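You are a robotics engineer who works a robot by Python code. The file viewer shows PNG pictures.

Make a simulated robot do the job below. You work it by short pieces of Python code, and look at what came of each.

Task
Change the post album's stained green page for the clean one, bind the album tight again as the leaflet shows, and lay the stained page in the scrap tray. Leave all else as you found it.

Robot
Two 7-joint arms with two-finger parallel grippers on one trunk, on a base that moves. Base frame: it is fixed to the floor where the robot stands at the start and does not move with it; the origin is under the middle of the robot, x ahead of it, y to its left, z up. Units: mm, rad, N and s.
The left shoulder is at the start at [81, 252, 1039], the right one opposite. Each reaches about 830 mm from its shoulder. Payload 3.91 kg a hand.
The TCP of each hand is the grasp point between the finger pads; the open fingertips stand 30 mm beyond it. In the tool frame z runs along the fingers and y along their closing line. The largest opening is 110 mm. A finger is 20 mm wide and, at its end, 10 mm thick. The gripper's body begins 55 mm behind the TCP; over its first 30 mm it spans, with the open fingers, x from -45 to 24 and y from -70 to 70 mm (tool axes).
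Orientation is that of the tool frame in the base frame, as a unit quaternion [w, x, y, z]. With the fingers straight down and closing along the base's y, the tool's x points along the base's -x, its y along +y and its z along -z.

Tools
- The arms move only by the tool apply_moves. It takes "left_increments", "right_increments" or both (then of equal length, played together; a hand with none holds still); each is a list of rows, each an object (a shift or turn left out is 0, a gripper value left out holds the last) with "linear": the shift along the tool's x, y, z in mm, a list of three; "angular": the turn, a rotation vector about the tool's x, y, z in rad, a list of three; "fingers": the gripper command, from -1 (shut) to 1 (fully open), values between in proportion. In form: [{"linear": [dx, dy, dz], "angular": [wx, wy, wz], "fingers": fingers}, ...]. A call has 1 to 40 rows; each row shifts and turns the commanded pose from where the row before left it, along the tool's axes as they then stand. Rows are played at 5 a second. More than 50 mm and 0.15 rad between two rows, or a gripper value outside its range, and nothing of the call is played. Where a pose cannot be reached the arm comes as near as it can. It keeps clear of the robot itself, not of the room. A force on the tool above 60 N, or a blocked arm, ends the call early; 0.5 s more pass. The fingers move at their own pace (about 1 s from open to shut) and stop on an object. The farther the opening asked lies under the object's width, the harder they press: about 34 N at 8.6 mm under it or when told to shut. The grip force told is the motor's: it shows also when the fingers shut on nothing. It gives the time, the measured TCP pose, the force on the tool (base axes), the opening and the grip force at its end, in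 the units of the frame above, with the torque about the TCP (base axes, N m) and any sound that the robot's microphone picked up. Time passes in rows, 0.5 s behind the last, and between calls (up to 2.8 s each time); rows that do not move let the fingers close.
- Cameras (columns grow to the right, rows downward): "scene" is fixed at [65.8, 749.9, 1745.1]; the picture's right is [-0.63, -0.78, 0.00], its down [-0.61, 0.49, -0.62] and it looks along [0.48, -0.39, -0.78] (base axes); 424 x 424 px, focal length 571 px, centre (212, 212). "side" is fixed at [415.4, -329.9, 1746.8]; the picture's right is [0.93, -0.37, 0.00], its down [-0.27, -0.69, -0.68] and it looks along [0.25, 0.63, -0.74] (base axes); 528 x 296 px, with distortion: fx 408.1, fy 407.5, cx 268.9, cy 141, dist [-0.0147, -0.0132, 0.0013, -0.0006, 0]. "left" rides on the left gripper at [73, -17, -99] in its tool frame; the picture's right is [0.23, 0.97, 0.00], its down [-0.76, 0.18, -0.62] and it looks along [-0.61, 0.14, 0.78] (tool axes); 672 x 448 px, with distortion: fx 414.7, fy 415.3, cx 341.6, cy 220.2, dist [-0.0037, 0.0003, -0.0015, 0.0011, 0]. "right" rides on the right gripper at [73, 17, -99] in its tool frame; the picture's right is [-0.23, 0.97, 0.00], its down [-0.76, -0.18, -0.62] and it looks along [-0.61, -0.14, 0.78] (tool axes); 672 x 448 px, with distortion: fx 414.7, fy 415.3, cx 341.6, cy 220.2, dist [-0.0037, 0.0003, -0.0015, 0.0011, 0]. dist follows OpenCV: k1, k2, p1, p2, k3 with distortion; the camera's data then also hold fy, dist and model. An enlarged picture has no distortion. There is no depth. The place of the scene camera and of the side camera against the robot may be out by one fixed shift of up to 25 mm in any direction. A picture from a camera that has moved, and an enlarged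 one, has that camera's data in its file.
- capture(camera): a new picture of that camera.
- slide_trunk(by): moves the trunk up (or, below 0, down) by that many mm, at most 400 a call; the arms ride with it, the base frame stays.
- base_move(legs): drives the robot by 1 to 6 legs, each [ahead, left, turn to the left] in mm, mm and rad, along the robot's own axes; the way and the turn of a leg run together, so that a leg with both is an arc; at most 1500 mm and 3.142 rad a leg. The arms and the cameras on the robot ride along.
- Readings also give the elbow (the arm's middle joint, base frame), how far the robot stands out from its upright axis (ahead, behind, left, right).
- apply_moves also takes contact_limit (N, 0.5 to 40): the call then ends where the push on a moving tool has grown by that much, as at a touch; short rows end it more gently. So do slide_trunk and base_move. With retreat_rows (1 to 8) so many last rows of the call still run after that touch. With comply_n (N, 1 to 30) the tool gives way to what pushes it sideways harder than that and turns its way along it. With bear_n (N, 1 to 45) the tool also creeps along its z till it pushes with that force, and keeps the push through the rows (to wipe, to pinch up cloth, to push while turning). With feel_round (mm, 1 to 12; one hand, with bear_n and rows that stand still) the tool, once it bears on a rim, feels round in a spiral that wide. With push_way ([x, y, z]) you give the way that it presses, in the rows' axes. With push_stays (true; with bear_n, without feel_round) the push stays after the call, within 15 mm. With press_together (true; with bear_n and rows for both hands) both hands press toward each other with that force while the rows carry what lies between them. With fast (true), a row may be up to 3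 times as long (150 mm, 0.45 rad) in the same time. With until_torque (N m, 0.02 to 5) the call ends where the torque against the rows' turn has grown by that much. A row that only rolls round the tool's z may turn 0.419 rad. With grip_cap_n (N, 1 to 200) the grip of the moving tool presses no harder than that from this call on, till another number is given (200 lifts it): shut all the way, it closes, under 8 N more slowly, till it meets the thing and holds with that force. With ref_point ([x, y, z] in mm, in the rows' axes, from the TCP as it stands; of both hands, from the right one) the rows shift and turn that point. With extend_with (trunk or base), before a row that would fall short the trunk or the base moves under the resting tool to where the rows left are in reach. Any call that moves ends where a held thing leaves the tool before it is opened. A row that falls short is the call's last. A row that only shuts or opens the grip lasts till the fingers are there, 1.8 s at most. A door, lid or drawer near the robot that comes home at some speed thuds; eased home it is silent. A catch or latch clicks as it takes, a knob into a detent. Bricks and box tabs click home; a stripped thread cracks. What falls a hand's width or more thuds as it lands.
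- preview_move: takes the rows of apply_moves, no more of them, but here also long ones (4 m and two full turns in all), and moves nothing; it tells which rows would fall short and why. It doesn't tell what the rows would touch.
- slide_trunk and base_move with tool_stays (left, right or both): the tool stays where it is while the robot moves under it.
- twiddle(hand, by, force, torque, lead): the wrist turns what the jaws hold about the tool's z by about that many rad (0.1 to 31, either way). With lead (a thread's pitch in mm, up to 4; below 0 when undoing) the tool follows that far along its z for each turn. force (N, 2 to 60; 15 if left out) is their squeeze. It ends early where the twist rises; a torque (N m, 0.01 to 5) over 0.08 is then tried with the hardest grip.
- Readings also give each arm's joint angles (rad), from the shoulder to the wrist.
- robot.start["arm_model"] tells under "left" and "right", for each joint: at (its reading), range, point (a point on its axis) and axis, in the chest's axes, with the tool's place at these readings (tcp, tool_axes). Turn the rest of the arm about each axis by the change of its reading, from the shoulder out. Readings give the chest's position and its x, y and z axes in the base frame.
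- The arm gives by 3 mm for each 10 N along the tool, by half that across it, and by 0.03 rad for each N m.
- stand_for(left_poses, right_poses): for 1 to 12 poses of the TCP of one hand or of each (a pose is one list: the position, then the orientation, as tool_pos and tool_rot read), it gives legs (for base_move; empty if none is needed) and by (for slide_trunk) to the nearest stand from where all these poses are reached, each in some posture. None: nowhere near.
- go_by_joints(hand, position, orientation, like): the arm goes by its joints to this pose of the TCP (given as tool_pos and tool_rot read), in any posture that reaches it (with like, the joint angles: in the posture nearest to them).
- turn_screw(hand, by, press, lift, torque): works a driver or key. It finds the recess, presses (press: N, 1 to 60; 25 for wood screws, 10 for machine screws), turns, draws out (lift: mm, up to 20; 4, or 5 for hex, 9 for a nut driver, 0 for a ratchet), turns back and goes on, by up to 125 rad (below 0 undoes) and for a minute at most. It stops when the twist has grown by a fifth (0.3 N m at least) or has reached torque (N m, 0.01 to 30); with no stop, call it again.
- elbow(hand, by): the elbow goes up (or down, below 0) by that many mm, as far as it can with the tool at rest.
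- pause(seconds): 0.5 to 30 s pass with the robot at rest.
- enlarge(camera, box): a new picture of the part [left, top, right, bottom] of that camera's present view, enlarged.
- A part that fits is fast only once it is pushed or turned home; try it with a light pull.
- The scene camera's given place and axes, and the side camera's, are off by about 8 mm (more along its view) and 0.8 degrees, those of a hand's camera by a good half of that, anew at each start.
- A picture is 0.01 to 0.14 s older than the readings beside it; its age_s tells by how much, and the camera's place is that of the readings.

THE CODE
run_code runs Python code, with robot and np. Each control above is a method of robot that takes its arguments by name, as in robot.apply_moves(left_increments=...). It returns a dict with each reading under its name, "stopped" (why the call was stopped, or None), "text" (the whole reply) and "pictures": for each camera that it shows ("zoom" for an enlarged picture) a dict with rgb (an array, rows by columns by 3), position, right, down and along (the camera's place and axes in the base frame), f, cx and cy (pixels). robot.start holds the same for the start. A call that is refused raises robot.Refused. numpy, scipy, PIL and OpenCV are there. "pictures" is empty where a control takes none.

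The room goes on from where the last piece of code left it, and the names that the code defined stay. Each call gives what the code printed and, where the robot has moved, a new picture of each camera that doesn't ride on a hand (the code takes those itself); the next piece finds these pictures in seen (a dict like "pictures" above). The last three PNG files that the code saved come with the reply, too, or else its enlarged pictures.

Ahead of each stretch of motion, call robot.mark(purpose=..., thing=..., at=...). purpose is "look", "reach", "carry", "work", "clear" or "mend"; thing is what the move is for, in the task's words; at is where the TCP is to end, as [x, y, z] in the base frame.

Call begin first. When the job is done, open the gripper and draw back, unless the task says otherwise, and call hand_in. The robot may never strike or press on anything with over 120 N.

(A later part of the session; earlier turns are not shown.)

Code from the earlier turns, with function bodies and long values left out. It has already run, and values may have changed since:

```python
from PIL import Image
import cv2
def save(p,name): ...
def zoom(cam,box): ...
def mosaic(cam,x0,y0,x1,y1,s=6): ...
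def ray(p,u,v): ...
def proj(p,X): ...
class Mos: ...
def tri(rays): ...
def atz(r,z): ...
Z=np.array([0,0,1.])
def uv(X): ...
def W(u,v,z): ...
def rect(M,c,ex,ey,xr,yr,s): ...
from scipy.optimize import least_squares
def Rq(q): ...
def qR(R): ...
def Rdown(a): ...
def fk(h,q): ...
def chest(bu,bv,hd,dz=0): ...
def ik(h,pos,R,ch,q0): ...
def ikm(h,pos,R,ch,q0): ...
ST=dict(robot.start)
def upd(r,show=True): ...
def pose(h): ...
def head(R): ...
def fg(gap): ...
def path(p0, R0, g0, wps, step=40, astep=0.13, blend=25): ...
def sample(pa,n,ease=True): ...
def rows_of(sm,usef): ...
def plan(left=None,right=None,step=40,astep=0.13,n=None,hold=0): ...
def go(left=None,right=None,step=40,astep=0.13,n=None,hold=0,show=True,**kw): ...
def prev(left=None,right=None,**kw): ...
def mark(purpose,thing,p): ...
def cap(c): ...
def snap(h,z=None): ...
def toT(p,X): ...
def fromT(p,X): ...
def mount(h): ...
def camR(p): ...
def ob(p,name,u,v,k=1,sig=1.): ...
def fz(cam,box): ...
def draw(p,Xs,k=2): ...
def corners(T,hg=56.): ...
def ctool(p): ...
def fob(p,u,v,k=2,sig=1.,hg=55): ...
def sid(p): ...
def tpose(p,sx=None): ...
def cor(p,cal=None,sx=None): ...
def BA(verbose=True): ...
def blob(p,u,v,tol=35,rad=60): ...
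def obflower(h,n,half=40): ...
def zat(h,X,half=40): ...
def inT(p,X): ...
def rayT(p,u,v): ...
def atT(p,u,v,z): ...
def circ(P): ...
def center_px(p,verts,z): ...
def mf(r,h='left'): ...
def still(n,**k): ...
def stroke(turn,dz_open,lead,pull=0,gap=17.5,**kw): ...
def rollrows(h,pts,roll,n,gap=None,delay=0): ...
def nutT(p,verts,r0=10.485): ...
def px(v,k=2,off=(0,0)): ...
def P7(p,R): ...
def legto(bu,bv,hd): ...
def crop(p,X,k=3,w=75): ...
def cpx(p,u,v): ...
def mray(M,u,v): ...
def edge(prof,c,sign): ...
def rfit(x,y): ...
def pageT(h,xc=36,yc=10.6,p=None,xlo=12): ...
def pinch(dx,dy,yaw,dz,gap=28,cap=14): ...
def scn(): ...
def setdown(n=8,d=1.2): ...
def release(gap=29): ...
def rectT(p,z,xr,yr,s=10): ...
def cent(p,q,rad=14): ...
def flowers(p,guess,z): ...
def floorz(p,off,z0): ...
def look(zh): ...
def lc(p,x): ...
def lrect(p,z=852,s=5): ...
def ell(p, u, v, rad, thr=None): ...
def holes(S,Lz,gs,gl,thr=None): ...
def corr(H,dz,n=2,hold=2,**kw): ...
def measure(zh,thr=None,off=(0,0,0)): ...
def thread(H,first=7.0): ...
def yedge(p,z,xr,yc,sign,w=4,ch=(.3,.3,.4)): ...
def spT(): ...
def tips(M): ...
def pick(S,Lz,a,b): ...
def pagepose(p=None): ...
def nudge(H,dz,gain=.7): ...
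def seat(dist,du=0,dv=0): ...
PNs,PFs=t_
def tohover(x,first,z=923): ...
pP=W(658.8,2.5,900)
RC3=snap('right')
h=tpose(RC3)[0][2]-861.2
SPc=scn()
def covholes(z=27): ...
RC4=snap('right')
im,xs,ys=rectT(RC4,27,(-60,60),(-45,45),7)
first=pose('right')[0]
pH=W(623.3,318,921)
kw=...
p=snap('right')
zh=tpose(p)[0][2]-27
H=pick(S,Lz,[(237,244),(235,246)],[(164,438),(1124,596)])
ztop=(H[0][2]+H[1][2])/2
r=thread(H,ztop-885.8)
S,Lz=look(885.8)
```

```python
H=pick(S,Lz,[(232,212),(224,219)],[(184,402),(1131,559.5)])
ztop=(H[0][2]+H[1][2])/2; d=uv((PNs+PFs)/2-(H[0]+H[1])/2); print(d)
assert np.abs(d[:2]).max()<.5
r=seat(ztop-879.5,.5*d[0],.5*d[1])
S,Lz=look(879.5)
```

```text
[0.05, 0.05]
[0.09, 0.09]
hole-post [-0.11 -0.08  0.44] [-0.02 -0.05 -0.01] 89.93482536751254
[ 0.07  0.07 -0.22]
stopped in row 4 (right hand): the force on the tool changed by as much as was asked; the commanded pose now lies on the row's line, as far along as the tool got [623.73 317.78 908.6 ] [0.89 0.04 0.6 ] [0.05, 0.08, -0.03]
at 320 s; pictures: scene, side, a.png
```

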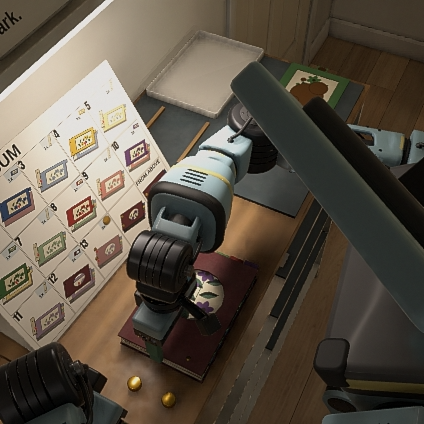

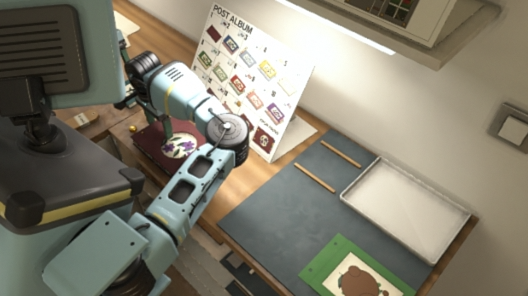

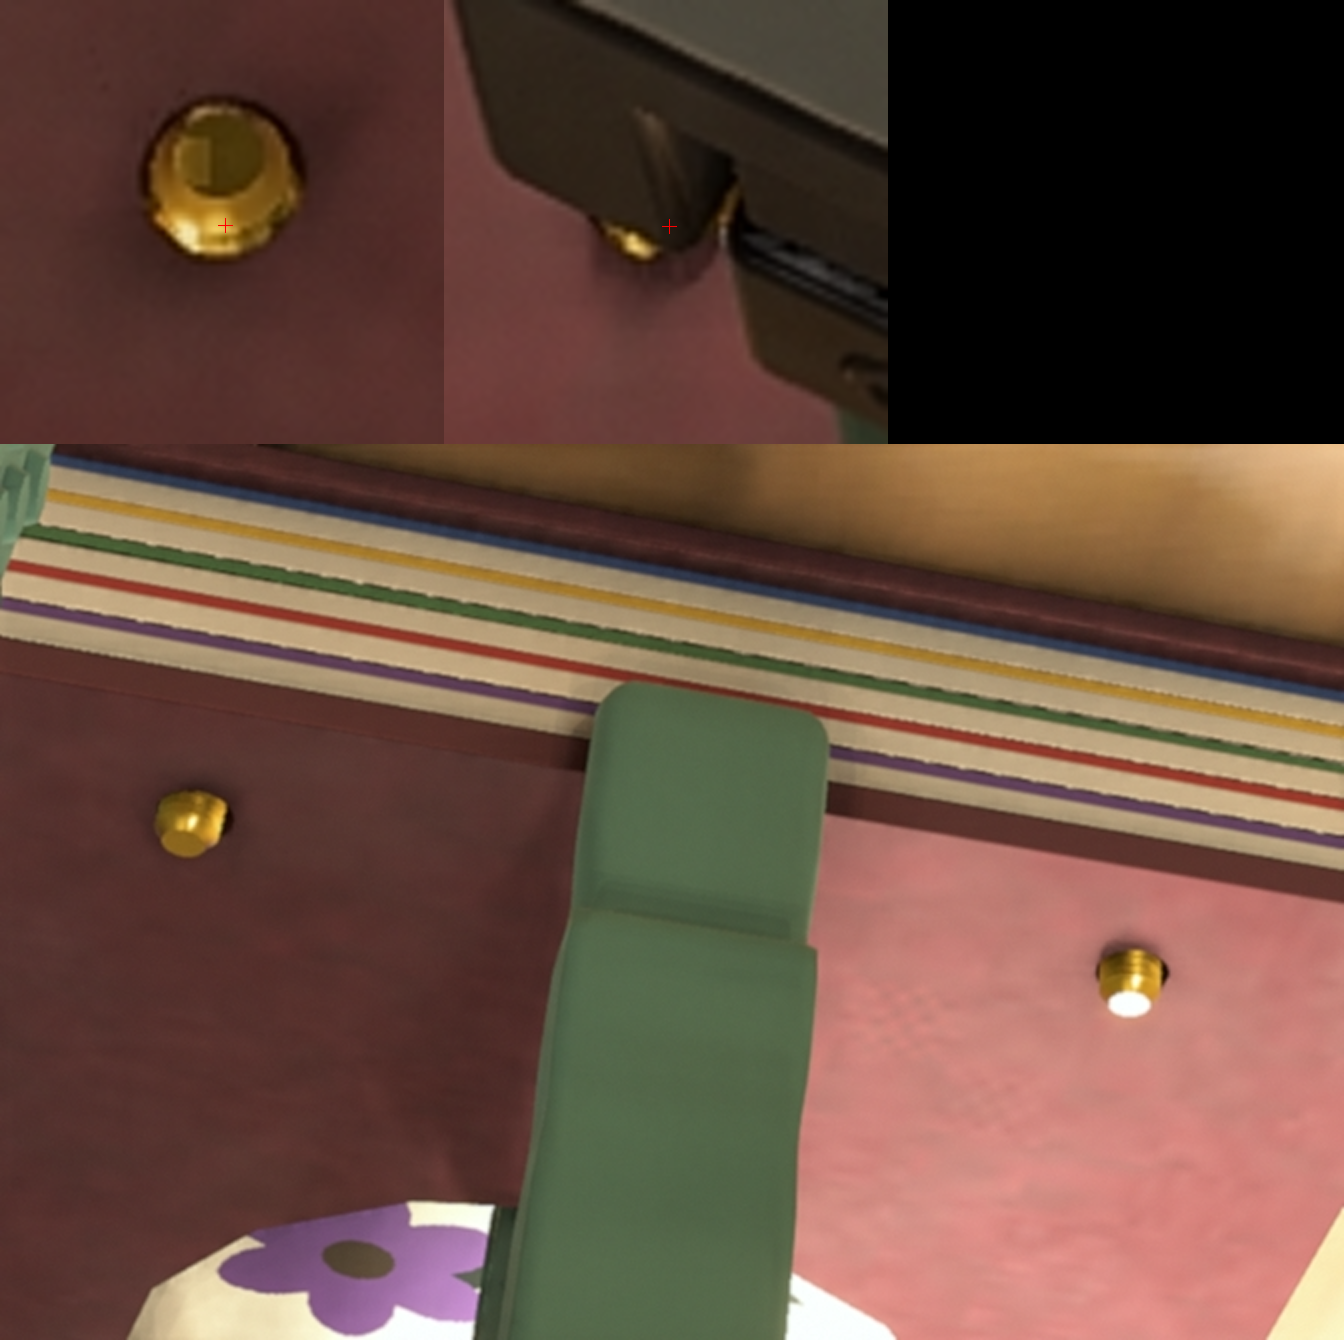

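```python
H=pick(S,Lz,[(222,180),(214,186)],[(194.5,369),(1132,528.5)])
ZC2=[zat('right',X+[0,0,-3],30) for X in (PNs,PFs)]
RC5=snap('right'); D=zat('side',W(548,200,875),25)
Image.fromarray(np.vstack([np.hstack([p['rgb'] for p in ZC2]),np.hstack([RC5['rgb'],cv2.resize(D['rgb'],(672,448))])])).save('a.png')
```

```text
[0.06, 0.06]
[0.04, 0.04]
hole-post [ 0.27 -0.49 -3.85] [ 0.22 -0.13 -3.81] 89.79833740885915
at 320 s; pictures: a.png
```

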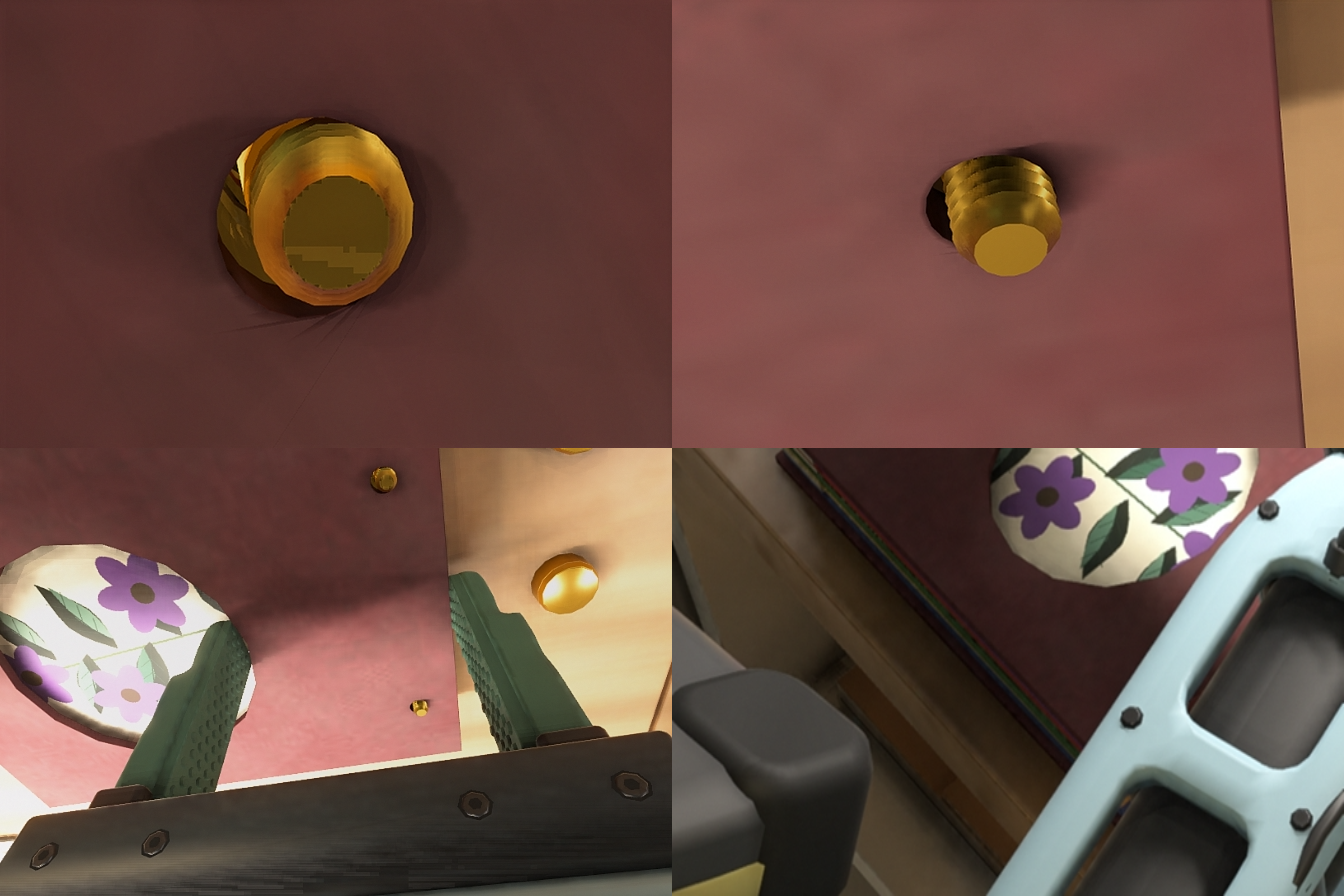

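```python
mark('mend','album cover',W(623.6,318.2,905.3))
p,R=pose('right')
rows=[{'linear':(R.T@W(-.1,.4,0)).tolist()},{'linear':[0,0,0]}]+[{'linear':(R.T@-Z).tolist()}]*6
r=upd(robot.apply_moves(right_increments=rows,contact_limit=3.5))
S,Lz=look(879.5); ZC3=[zat('right',X+[0,0,-3],30) for X in (PNs,PFs)]
Image.fromarray(np.hstack([p['rgb'] for p in ZC3])).save('b.png')
```

```text
t 321.9 stopped: stopped in row 8 (right hand): the force on the tool changed by as much as was asked; the commanded pose now lies on the row's line, as far along as the tool got
  left [621.58 505.72 999.2 ] a=-90.08 tilt [ -0.03 -11.95] F [ 0.39 -0.83 -0.3 ] T [-0.02, 0.02, 0.03] gap 75.2 grip 0.0
  right [623.87 318.81 905.2 ] a=0.66 tilt [0. 0.] F [-0.93 -0.13  0.5 ] T [0.05, -0.01, -0.01] gap 75.1 grip 15.8
   ["right joints allow a turn about the tool's z of: [4.538, -1.396]", "stopped in row 8 (right hand): the force on the tool changed by as much as was asked; the commanded pose now lies on the row's line, as far along as the tool got"]
at 322 s; pictures: scene, side, a.png, b.png
```

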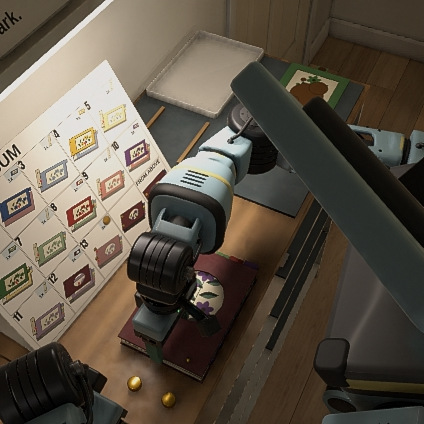

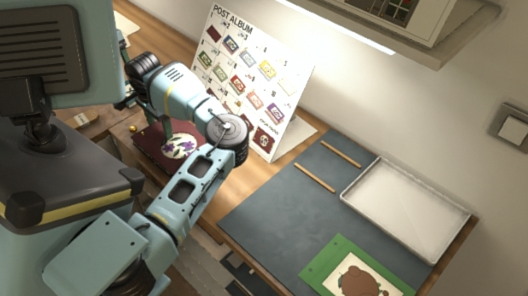

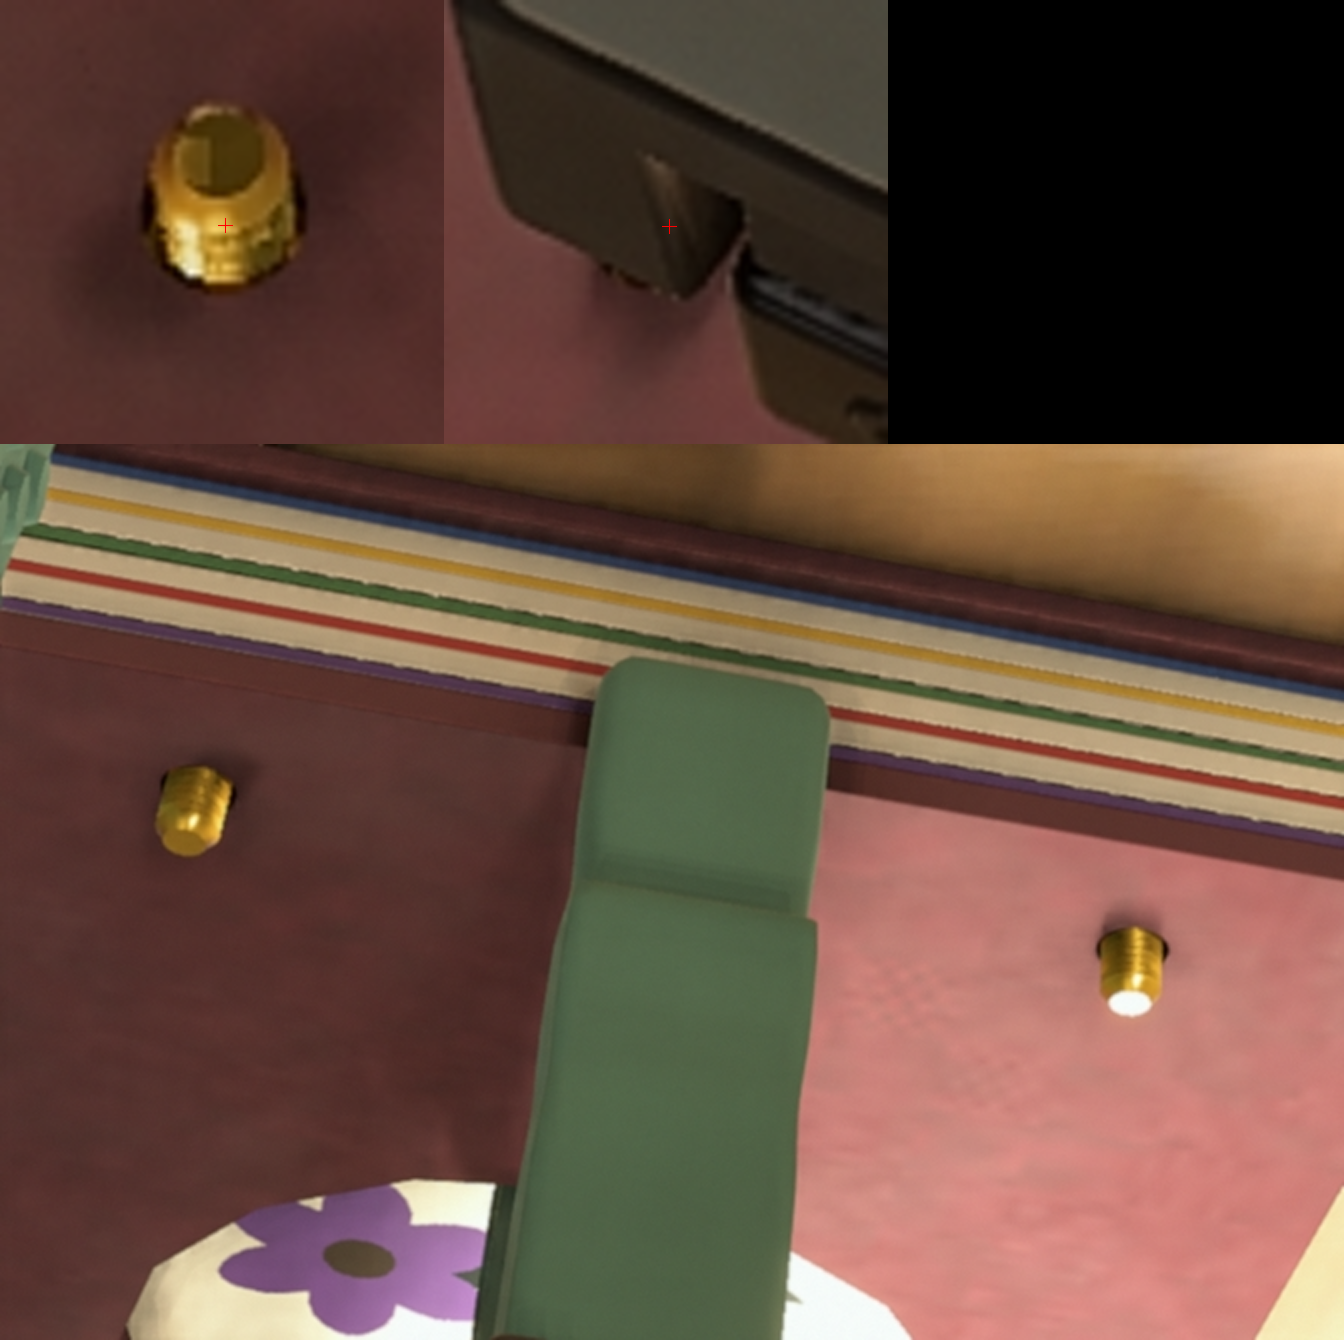

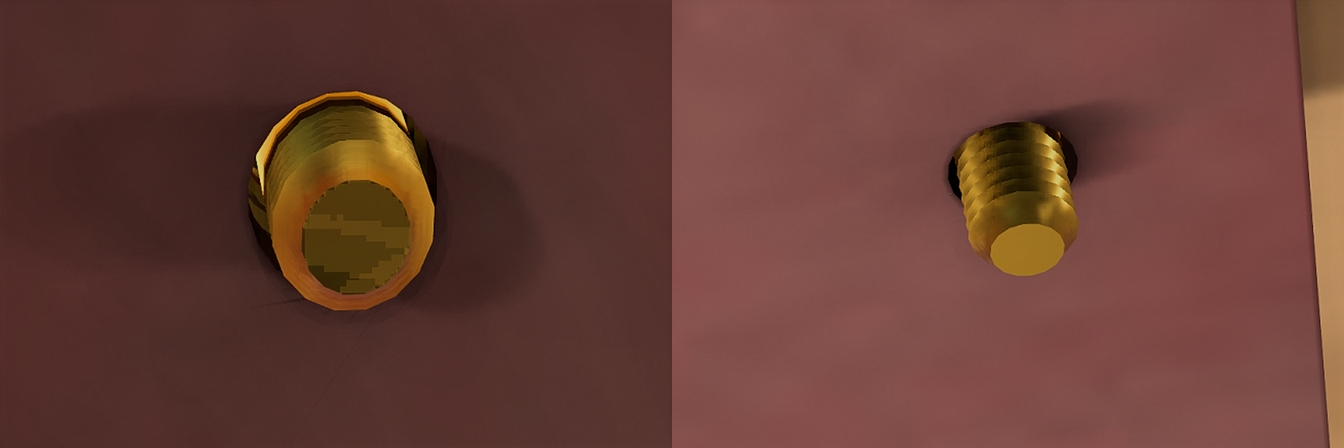

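```python
mark('clear','album cover',W(623.8,318.5,928))
upd(robot.apply_moves(right_increments=[{'fingers':fg(85)},{'linear':[0,0,-6]},{'linear':[0,0,-16]}]),False)
pl=W(578,405,900); pr=W(618,163,915)
mark('reach','near album screw',pl)
kw=dict(left=[(W(615,490,990),None,60),(W(582,412,935),Rdown(-95),40),(pl,Rdown(-95),38)],right=[(W(622,285,936),None,70),(W(618,170,930),None,12),(pr,Rdown(0),8)],step=32,hold=2)
r=robot.preview_move(**plan(**kw))['text']; print(r); assert r.startswith('every')
r=go(**kw); print(r['left_joint angles'])
for tgt in [(578.3,339.7,912),(668.1,340.5,912),(640,406,880)]:
    print(tgt,robot.preview_move(left_increments=plan(left=[(W(580,400,935),None,None),(W(*tgt),None,None)])['left_increments']+[{'angular':[0,0,.4]}]*13)['text'])
ZN=zat('left',W(578,405,860),56); L11=snap('left')
Image.fromarray(draw(ZN,[],2)).save('a.png'); Image.fromarray(L11['rgb']).save('b.png')
```

```text
every row is in reach
t 326.0 stopped: None
  left [578.36 404.65 898.5 ] a=-94.76 tilt [-0.04 -0.16] F [ 0.5  -0.11  0.9 ] T [0.02, -0.02, 0.02] gap 37.8 grip 0.2
  right [617.91 163.95 915.6 ] a=0.19 tilt [0. 0.] F [ 0.26  0.32 -0.2 ] T [0.02, 0.0, 0.02] gap 33.1 grip 0.0
   ["left joints allow a turn about the tool's z of: [5.585, -0.349]", "right joints allow a turn about the tool's z of: [4.712, -1.571]"]
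[-0.424, 2.377, 1.093, 2.192, -1.278, 1.292, 2.644]
(578.3, 339.7, 912) every row is in reach
(668.1, 340.5, 912) left hand would fall short: row 5, 6, 7, 8, 9, 10, 11, 12, 13, 14, 15, 16, 17, 18, 19 (row 5: joint 2 at its end (1 is at the shoulder); short by 10.0 mm and 0.0 rad; another posture of the arm reaches the last pose; with extend_with the robot looks for a place from which the rows are in reach)
(640, 406, 880) every row is in reach
at 327 s; pictures: scene, side, a.png, b.png
```

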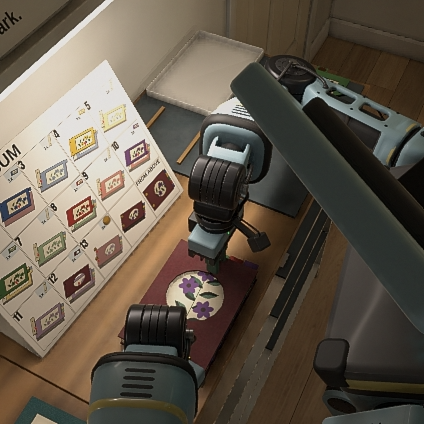

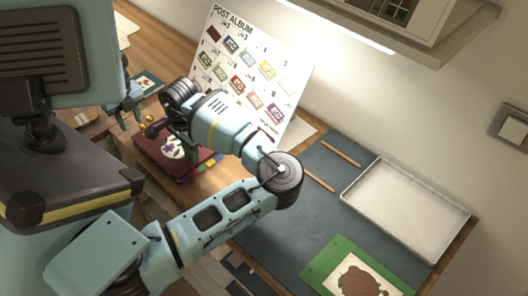

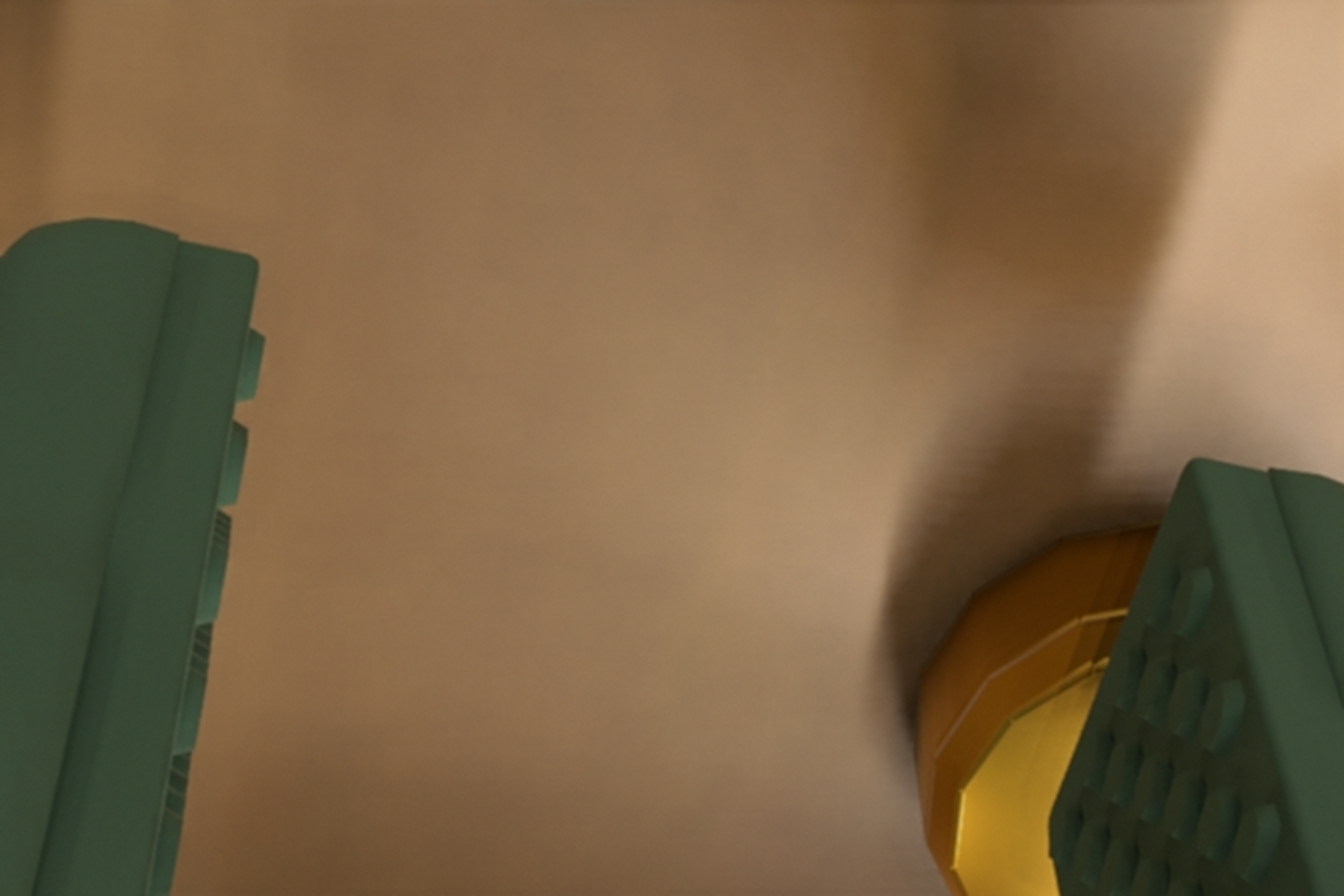

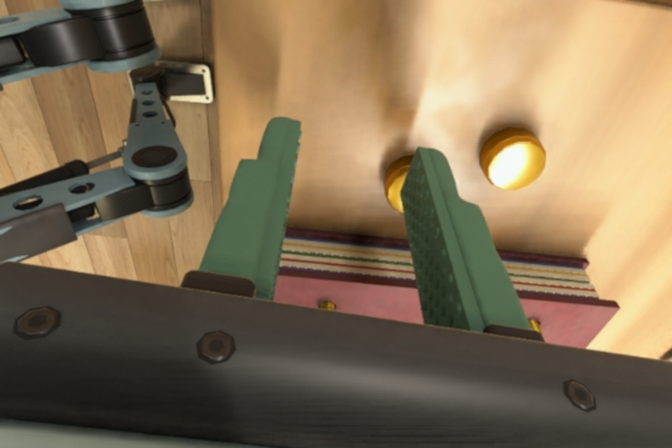

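```python
def nutxy(p,verts,z,c0):
    P=np.array([atT(p,u,v,z) for u,v in verts])[:,:2]
    s=least_squares(lambda c:np.linalg.norm(P-c,axis=1)-10.485,c0); return np.r_[s.x,z],s.fun
t,R=tpose(ZN); c,e=nutxy(ZN,px([(1098,662),(1012,718),(959,790),(953,870)]),t[2]-860.2,[-7,25]); CAP1=t+R@c; print(c,e,uv(CAP1))
CAP2=atz(ray(cor(L11),514,166),860.2); print(uv(CAP2))
mark('reach','near album screw',CAP1+[0,0,40])
leg=legto(190,160,26); print(leg)
r=upd(robot.base_move(legs=[leg],tool_stays='both')); print(r['left_joint angles'],r['right_joint angles'])
for tgt in [(578.3,339.7,912),(668.1,340.5,912)]:
    print(tgt,robot.preview_move(left_increments=plan(left=[(W(580,400,935),None,None),(W(*tgt),None,None)])['left_increments']+[{'angular':[0,0,.4]}]*13)['text'])
go(left=[(CAP1+[0,0,39],Rdown(-93),36)],step=14,hold=2)
ZN=zat('left',CAP1,56); Image.fromarray(draw(ZN,[CAP1],2)).save('a.png')
```

```text
[-14.36  28.24  38.48] [ 0.08 -0.13  0.05  0.01] [605.17 387.95 860.2 ]
[638.43 405.26 860.2 ]
[0.04304040840846024, -9.271224856846946, -0.10321439448147435]
t 328.4 stopped: None
  left [579.12 404.63 899.6 ] a=-94.92 tilt [ 0.08 -0.35] F [-0.64  0.29 -0.1 ] T [0.03, -0.02, -0.02] gap 37.8 grip 0.0
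  right [619.45 162.26 914.2 ] a=-0.51 tilt [-0.14 -0.09] F [-0.01 -0.76 -0.3 ] T [0.01, 0.01, -0.04] gap 9.0 grip 0.0
[-0.351, 2.19, 1.019, 2.295, -1.309, 1.326, 2.669] [2.189, 0.262, -1.41, 1.861, -1.491, 1.726, -1.499]
(578.3, 339.7, 912) every row is in reach
(668.1, 340.5, 912) every row is in reach
t 330.2 stopped: None
  left [604.97 387.04 899.7 ] a=-93.11 tilt [-0.16  0.04] F [0.03 0.31 0.1 ] T [0.01, 0.0, -0.02] gap 35.8 grip 0.1
  right [619.45 162.48 914.2 ] a=-0.51 tilt [-0.14 -0.09] F [-0.42  0.52  0.1 ] T [-0.02, 0.02, 0.03] gap 9.0 grip 0.1
   ["left joints allow a turn about the tool's z of: [5.76, -0.349]"]
at 330 s; pictures: scene, side, a.png
```

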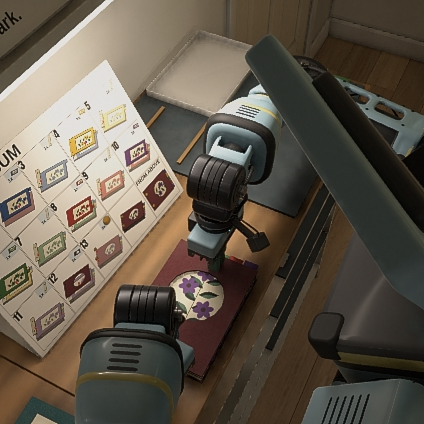

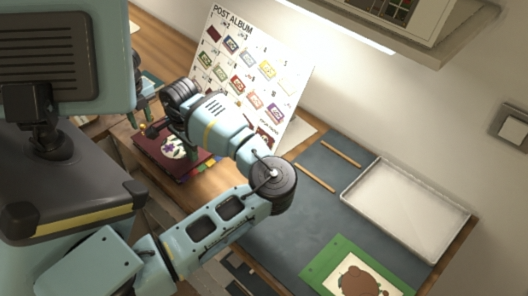

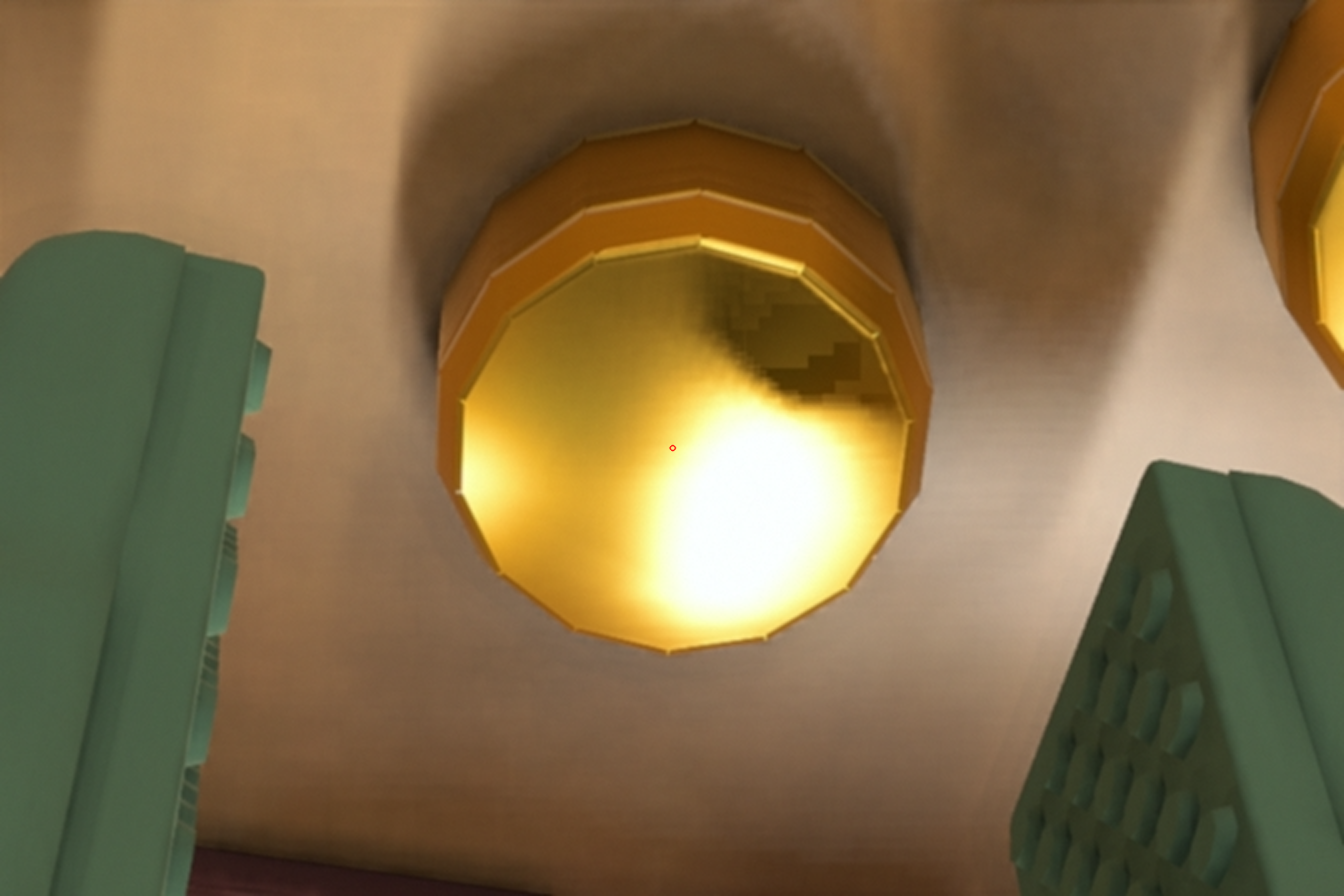

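```python
print(nutT(ZN,px([(700,240),(803,267),(878,334),(911,421),(901,511),(849,589),(766,639),(668,653),(575,630),(500,574),(458,492),(462,401),(508,318),(595,256)])))
p=snap('left')
print(pose('left'))
```

```text
[-0.22  1.28 40.27]
(array([392.1, 601.7, 899.7]), array([[-0.36,  0.93, -0.  ],
       [ 0.93,  0.36, -0.  ],
       [ 0.  , -0.  , -1.  ]]))
at 330 s; pictures: none, as the robot has not moved
```

```python
from PIL import Image
print(ST['left_joint angles'],uv(ST['left_tool_pos']),ST['left_finger_gap'])
print(robot.start['arm_model']['left'] if False else '')
p=snap('left'); Image.fromarray(draw(p,[W(*CAP1) if np.abs(CAP1[0]-605.2)<1 else CAP1, W(*CAP2) if np.abs(CAP2[0]-638.4)<1 else CAP2],2)).save('a.png')
print(CAP1,CAP2,PNs,PFs)
for X in (CAP1,CAP2):
    X=W(*X) if np.abs(X[0]-620)<30 else X
    print(inT(p,X))
```

```text
[-0.38, 2.29, 1.026, 2.196, -1.285, 1.302, 2.684] [604.97 387.04 899.7 ] 35.8

[391.9  602.62 860.2 ] [415.09 632.08 860.2 ] [387.2 547.6 886.8] [468.75 585.3  886.8 ]
[ 0.73  0.47 39.01]
[19.83 32.74 38.95]
at 330 s; pictures: a.png
```

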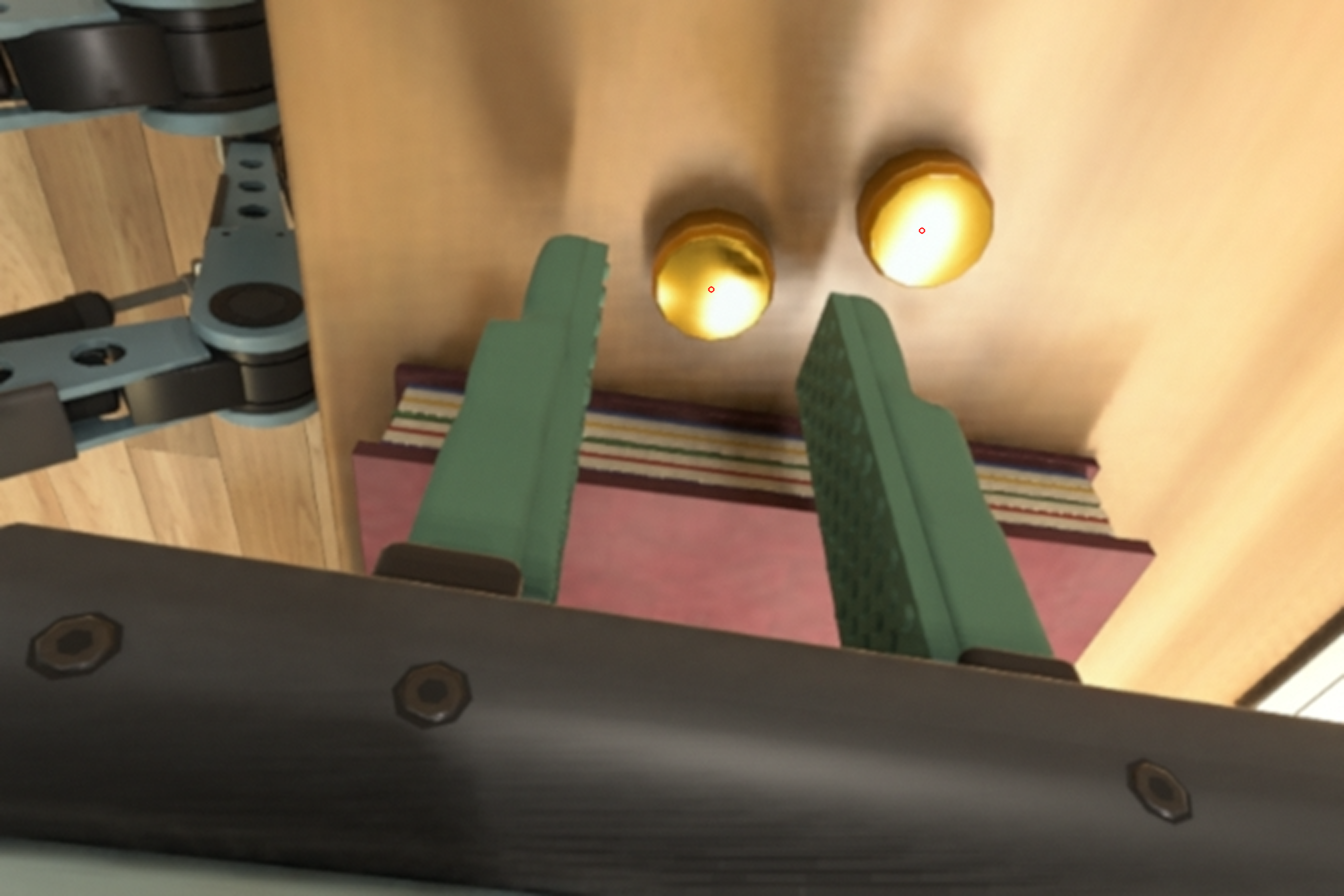

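```python
V1=px([(700,240),(803,267),(878,334),(911,421),(901,511),(849,589),(766,639),(668,653),(575,630),(500,574),(458,492),(462,401),(508,318),(595,256)])
print(nutxy(ZN,V1,39.5,[0,0]))
p0,R0=pose('left')
tgt=p0+R0@np.array([0.2,0.8,0]); tgt[2]=881.3
mark('reach','album screw cap',tgt)
r=go(left=[(p0+R0@np.array([0.2,0.8,5]),None,28.5),(tgt,None,28.5)],step=6,hold=2,contact_limit=8)
c=pose('left')[0]+np.array([0,0,-21])
Z1=zat('left',c,60); Image.fromarray(draw(Z1,[],2)).save('a.png')
```

```text
(array([ 0.19,  1.16, 39.5 ]), array([-0.  , -0.01, -0.12, -0.17, -0.09, -0.01,  0.01, -0.03, -0.07, -0.08, -0.07, -0.15, -0.1 ,  0.05]))
t 331.8 stopped: None
  left [606.68 389.12 880.7 ] a=-93.11 tilt [-0.16  0.04] F [ 0.41 -0.3   0.4 ] T [-0.02, 0.02, 0.03] gap 27.8 grip 0.1
  right [619.45 162.48 914.3 ] a=-0.51 tilt [-0.14 -0.09] F [-1.26  0.13  0.7 ] T [0.0, -0.01, 0.02] gap 9.0 grip 0.1
   ["left joints allow a turn about the tool's z of: [5.76, -0.349]"]
at 332 s; pictures: scene, side, a.png
```

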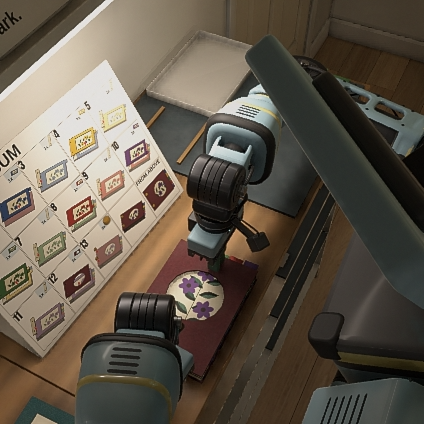

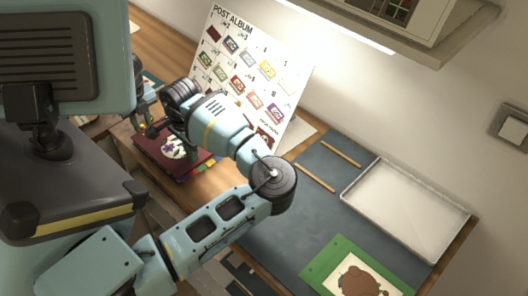

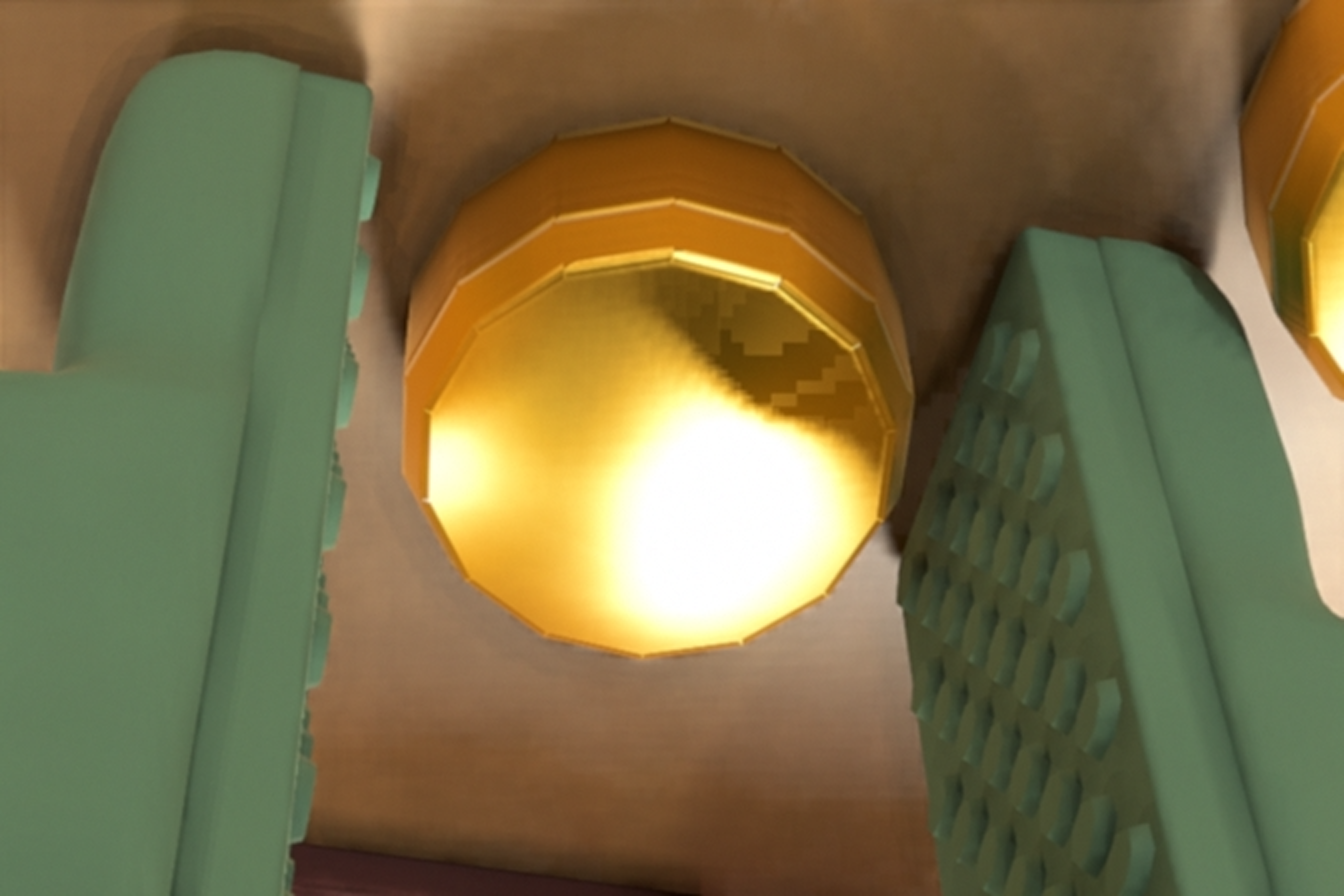

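```python
V=globals()['V']
V2=px([(674,251),(780,277),(860,345),(893,432),(883,520),(828,595),(742,644),(643,656),(546,635),(469,579),(426,501),(428,411),(476,327),(564,266)])
print(nutT(Z1,V2)); print(nutxy(Z1,V2,20.5,[0,0]))
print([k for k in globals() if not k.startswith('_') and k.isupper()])
```

```text
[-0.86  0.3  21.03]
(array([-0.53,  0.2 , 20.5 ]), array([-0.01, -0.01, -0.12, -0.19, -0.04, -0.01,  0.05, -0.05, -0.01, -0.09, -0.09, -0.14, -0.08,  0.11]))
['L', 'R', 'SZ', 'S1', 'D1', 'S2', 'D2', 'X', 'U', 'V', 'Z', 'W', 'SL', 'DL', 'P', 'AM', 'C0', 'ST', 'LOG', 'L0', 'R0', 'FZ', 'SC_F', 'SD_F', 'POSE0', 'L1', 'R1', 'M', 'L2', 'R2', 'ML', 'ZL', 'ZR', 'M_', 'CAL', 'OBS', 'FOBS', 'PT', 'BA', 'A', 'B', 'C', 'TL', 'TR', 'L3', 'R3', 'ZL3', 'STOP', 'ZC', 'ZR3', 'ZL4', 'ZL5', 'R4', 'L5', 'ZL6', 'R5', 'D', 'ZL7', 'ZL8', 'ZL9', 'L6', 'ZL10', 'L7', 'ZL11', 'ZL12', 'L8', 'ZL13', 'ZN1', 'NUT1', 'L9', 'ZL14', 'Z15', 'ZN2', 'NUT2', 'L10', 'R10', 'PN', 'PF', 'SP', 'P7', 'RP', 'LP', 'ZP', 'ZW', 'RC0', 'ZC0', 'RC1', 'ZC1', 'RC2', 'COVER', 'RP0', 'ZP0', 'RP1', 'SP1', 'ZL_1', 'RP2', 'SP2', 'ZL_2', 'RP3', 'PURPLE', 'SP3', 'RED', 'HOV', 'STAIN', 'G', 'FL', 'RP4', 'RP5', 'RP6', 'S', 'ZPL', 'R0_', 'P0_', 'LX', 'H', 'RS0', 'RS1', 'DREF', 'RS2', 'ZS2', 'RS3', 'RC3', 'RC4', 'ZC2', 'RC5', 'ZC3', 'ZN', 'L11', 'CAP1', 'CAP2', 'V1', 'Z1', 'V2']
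at 332 s; pictures: none, as the robot has not moved
```

```python
r=upd(robot.apply_moves(left_increments=[{'linear':[-0.6,0.1,0],'fingers':fg(24.5)},{'fingers':fg(17.5)}]+still(1)))
p0,R0=pose('left')
tgt=PNs.copy(); tgt[2]=936
mark('carry','album screw cap',tgt)
Rl=Rdown(head(R0))
r=go(left=[(p0+[0,0,30],Rl,None),((p0+tgt)/2*[1,1,0]+[0,0,932],Rl,None),(tgt,Rl,None)],step=18)
mark('work','album, held steady',pose('right')[0]-[0,0,5])
r=upd(robot.apply_moves(right_increments=[{'linear':[0,0,3]},{'linear':[0,0,1]}]+still(4),bear_n=10,push_stays=True))
c=pose('left')[0]+np.array([0,0,-30])
Z2=zat('left',c,70); Image.fromarray(draw(Z2,[PNs],2)).save('a.png')
```

```text
t 332.8 stopped: None
  left [606.31 387.09 881.5 ] a=-93.11 tilt [-0.16  0.04] F [0.45 0.02 0.3 ] T [0.01, 0.0, 0.02] gap 21.0 grip 14.8
  right [619.45 162.48 914.2 ] a=-0.51 tilt [-0.14 -0.09] F [ 0.2   1.66 -0.8 ] T [-0.02, -0.01, 0.01] gap 9.0 grip 0.1
   ["left joints allow a turn about the tool's z of: [5.76, -0.349]"]
t 334.7 stopped: None
  left [579.18 340.86 935.5 ] a=-93.11 tilt [-0.16  0.04] F [-0.08 -0.18 -0.1 ] T [0.01, -0.01, 0.03] gap 21.0 grip 14.5
  right [619.4  162.62 914.2 ] a=-0.51 tilt [-0.14 -0.09] F [0.04 0.09 0.  ] T [-0.02, 0.02, 0.0] gap 9.0 grip 0.1
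   ["left joints allow a turn about the tool's z of: [5.934, -0.175]"]
t 336.0 stopped: None
  left [578.78 340.71 935.4 ] a=-93.11 tilt [-0.16  0.04] F [-0.6  -0.61 -0.7 ] T [0.01, 0.03, 0.0] gap 21.0 grip 14.0
  right [618.44 164.15 909.4 ] a=-0.40 tilt [0.02 0.11] F [-0.84 -1.38  8.8 ] T [0.03, 0.01, 0.02] gap 9.0 grip 0.0
   ["right joints allow a turn about the tool's z of: [4.538, -1.396]"]
at 336 s; pictures: scene, side, a.png
```

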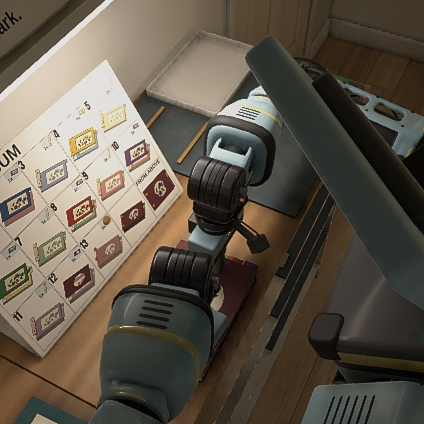

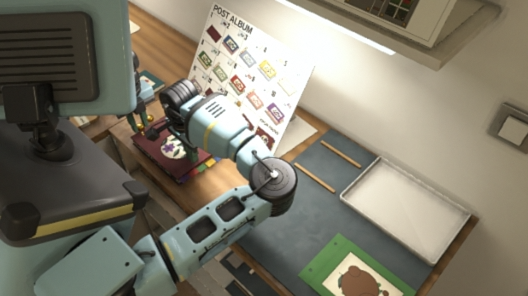

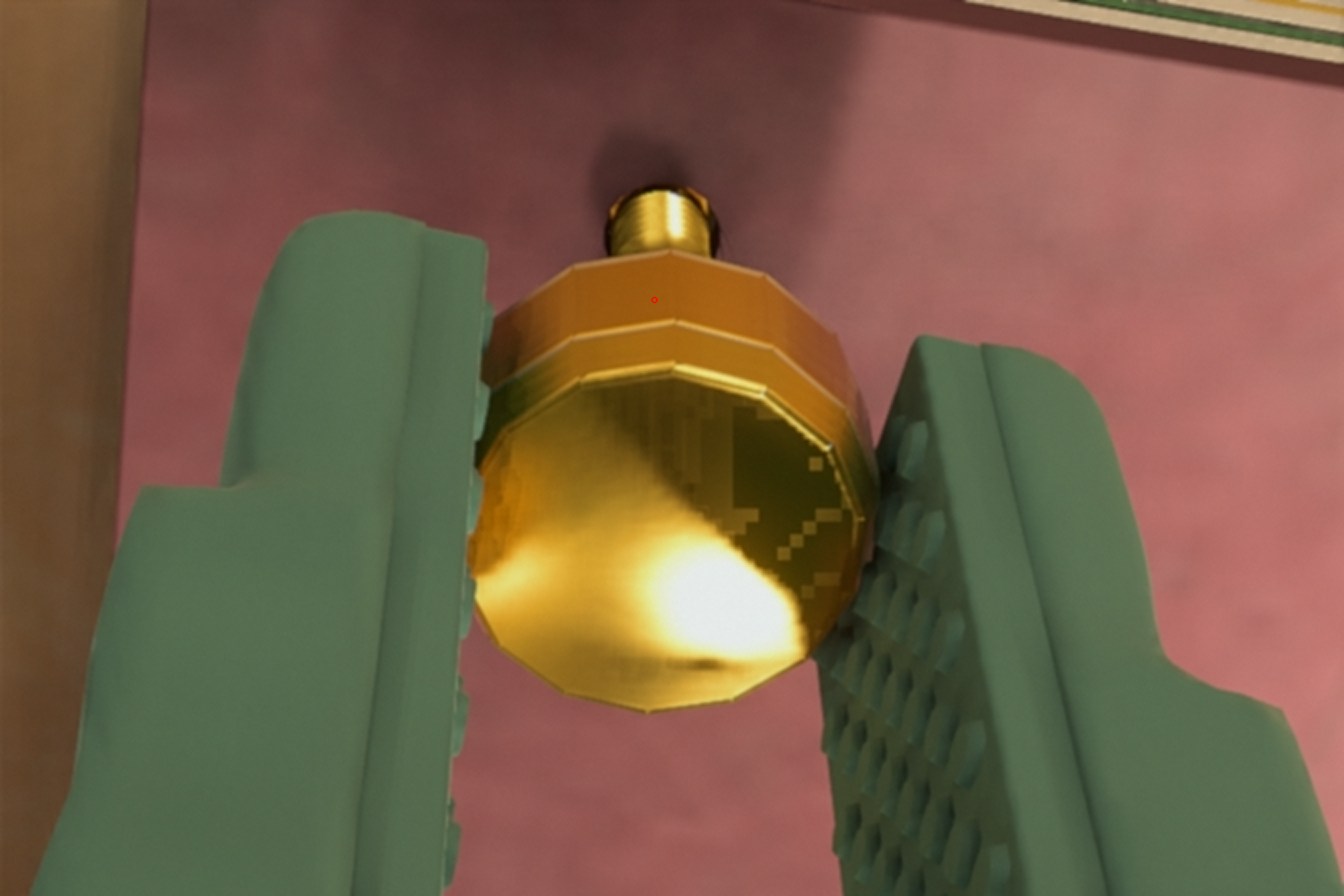

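```python
V3=px([(673,364),(764,386),(832,445),(862,520),(853,595),(805,661),(732,702),(648,712),(565,693),(499,646),(522,430),(581,379)])
print('cap',nutT(Z2,V3)); print(nutxy(Z2,V3,21.0,[0,0]))
t,R=tpose(Z2); print(uv(t), inT(Z2,PNs))
Z3=zat('left',PNs-[0,0,6],22); Image.fromarray(draw(Z3,[PNs,PNs-[0,0,7.5]],2)).save('a.png')
```

```text
cap [-1.32  0.25 21.92]
(array([-0.76,  0.06, 21.  ]), array([ 0.13,  0.08, -0.15, -0.21, -0.12, -0.06,  0.  , -0.08, -0.06, -0.04, -0.6 ,  0.13]))
[578.28 340.52 935.01] [-0.83  0.15 48.21]
at 336 s; pictures: a.png
```

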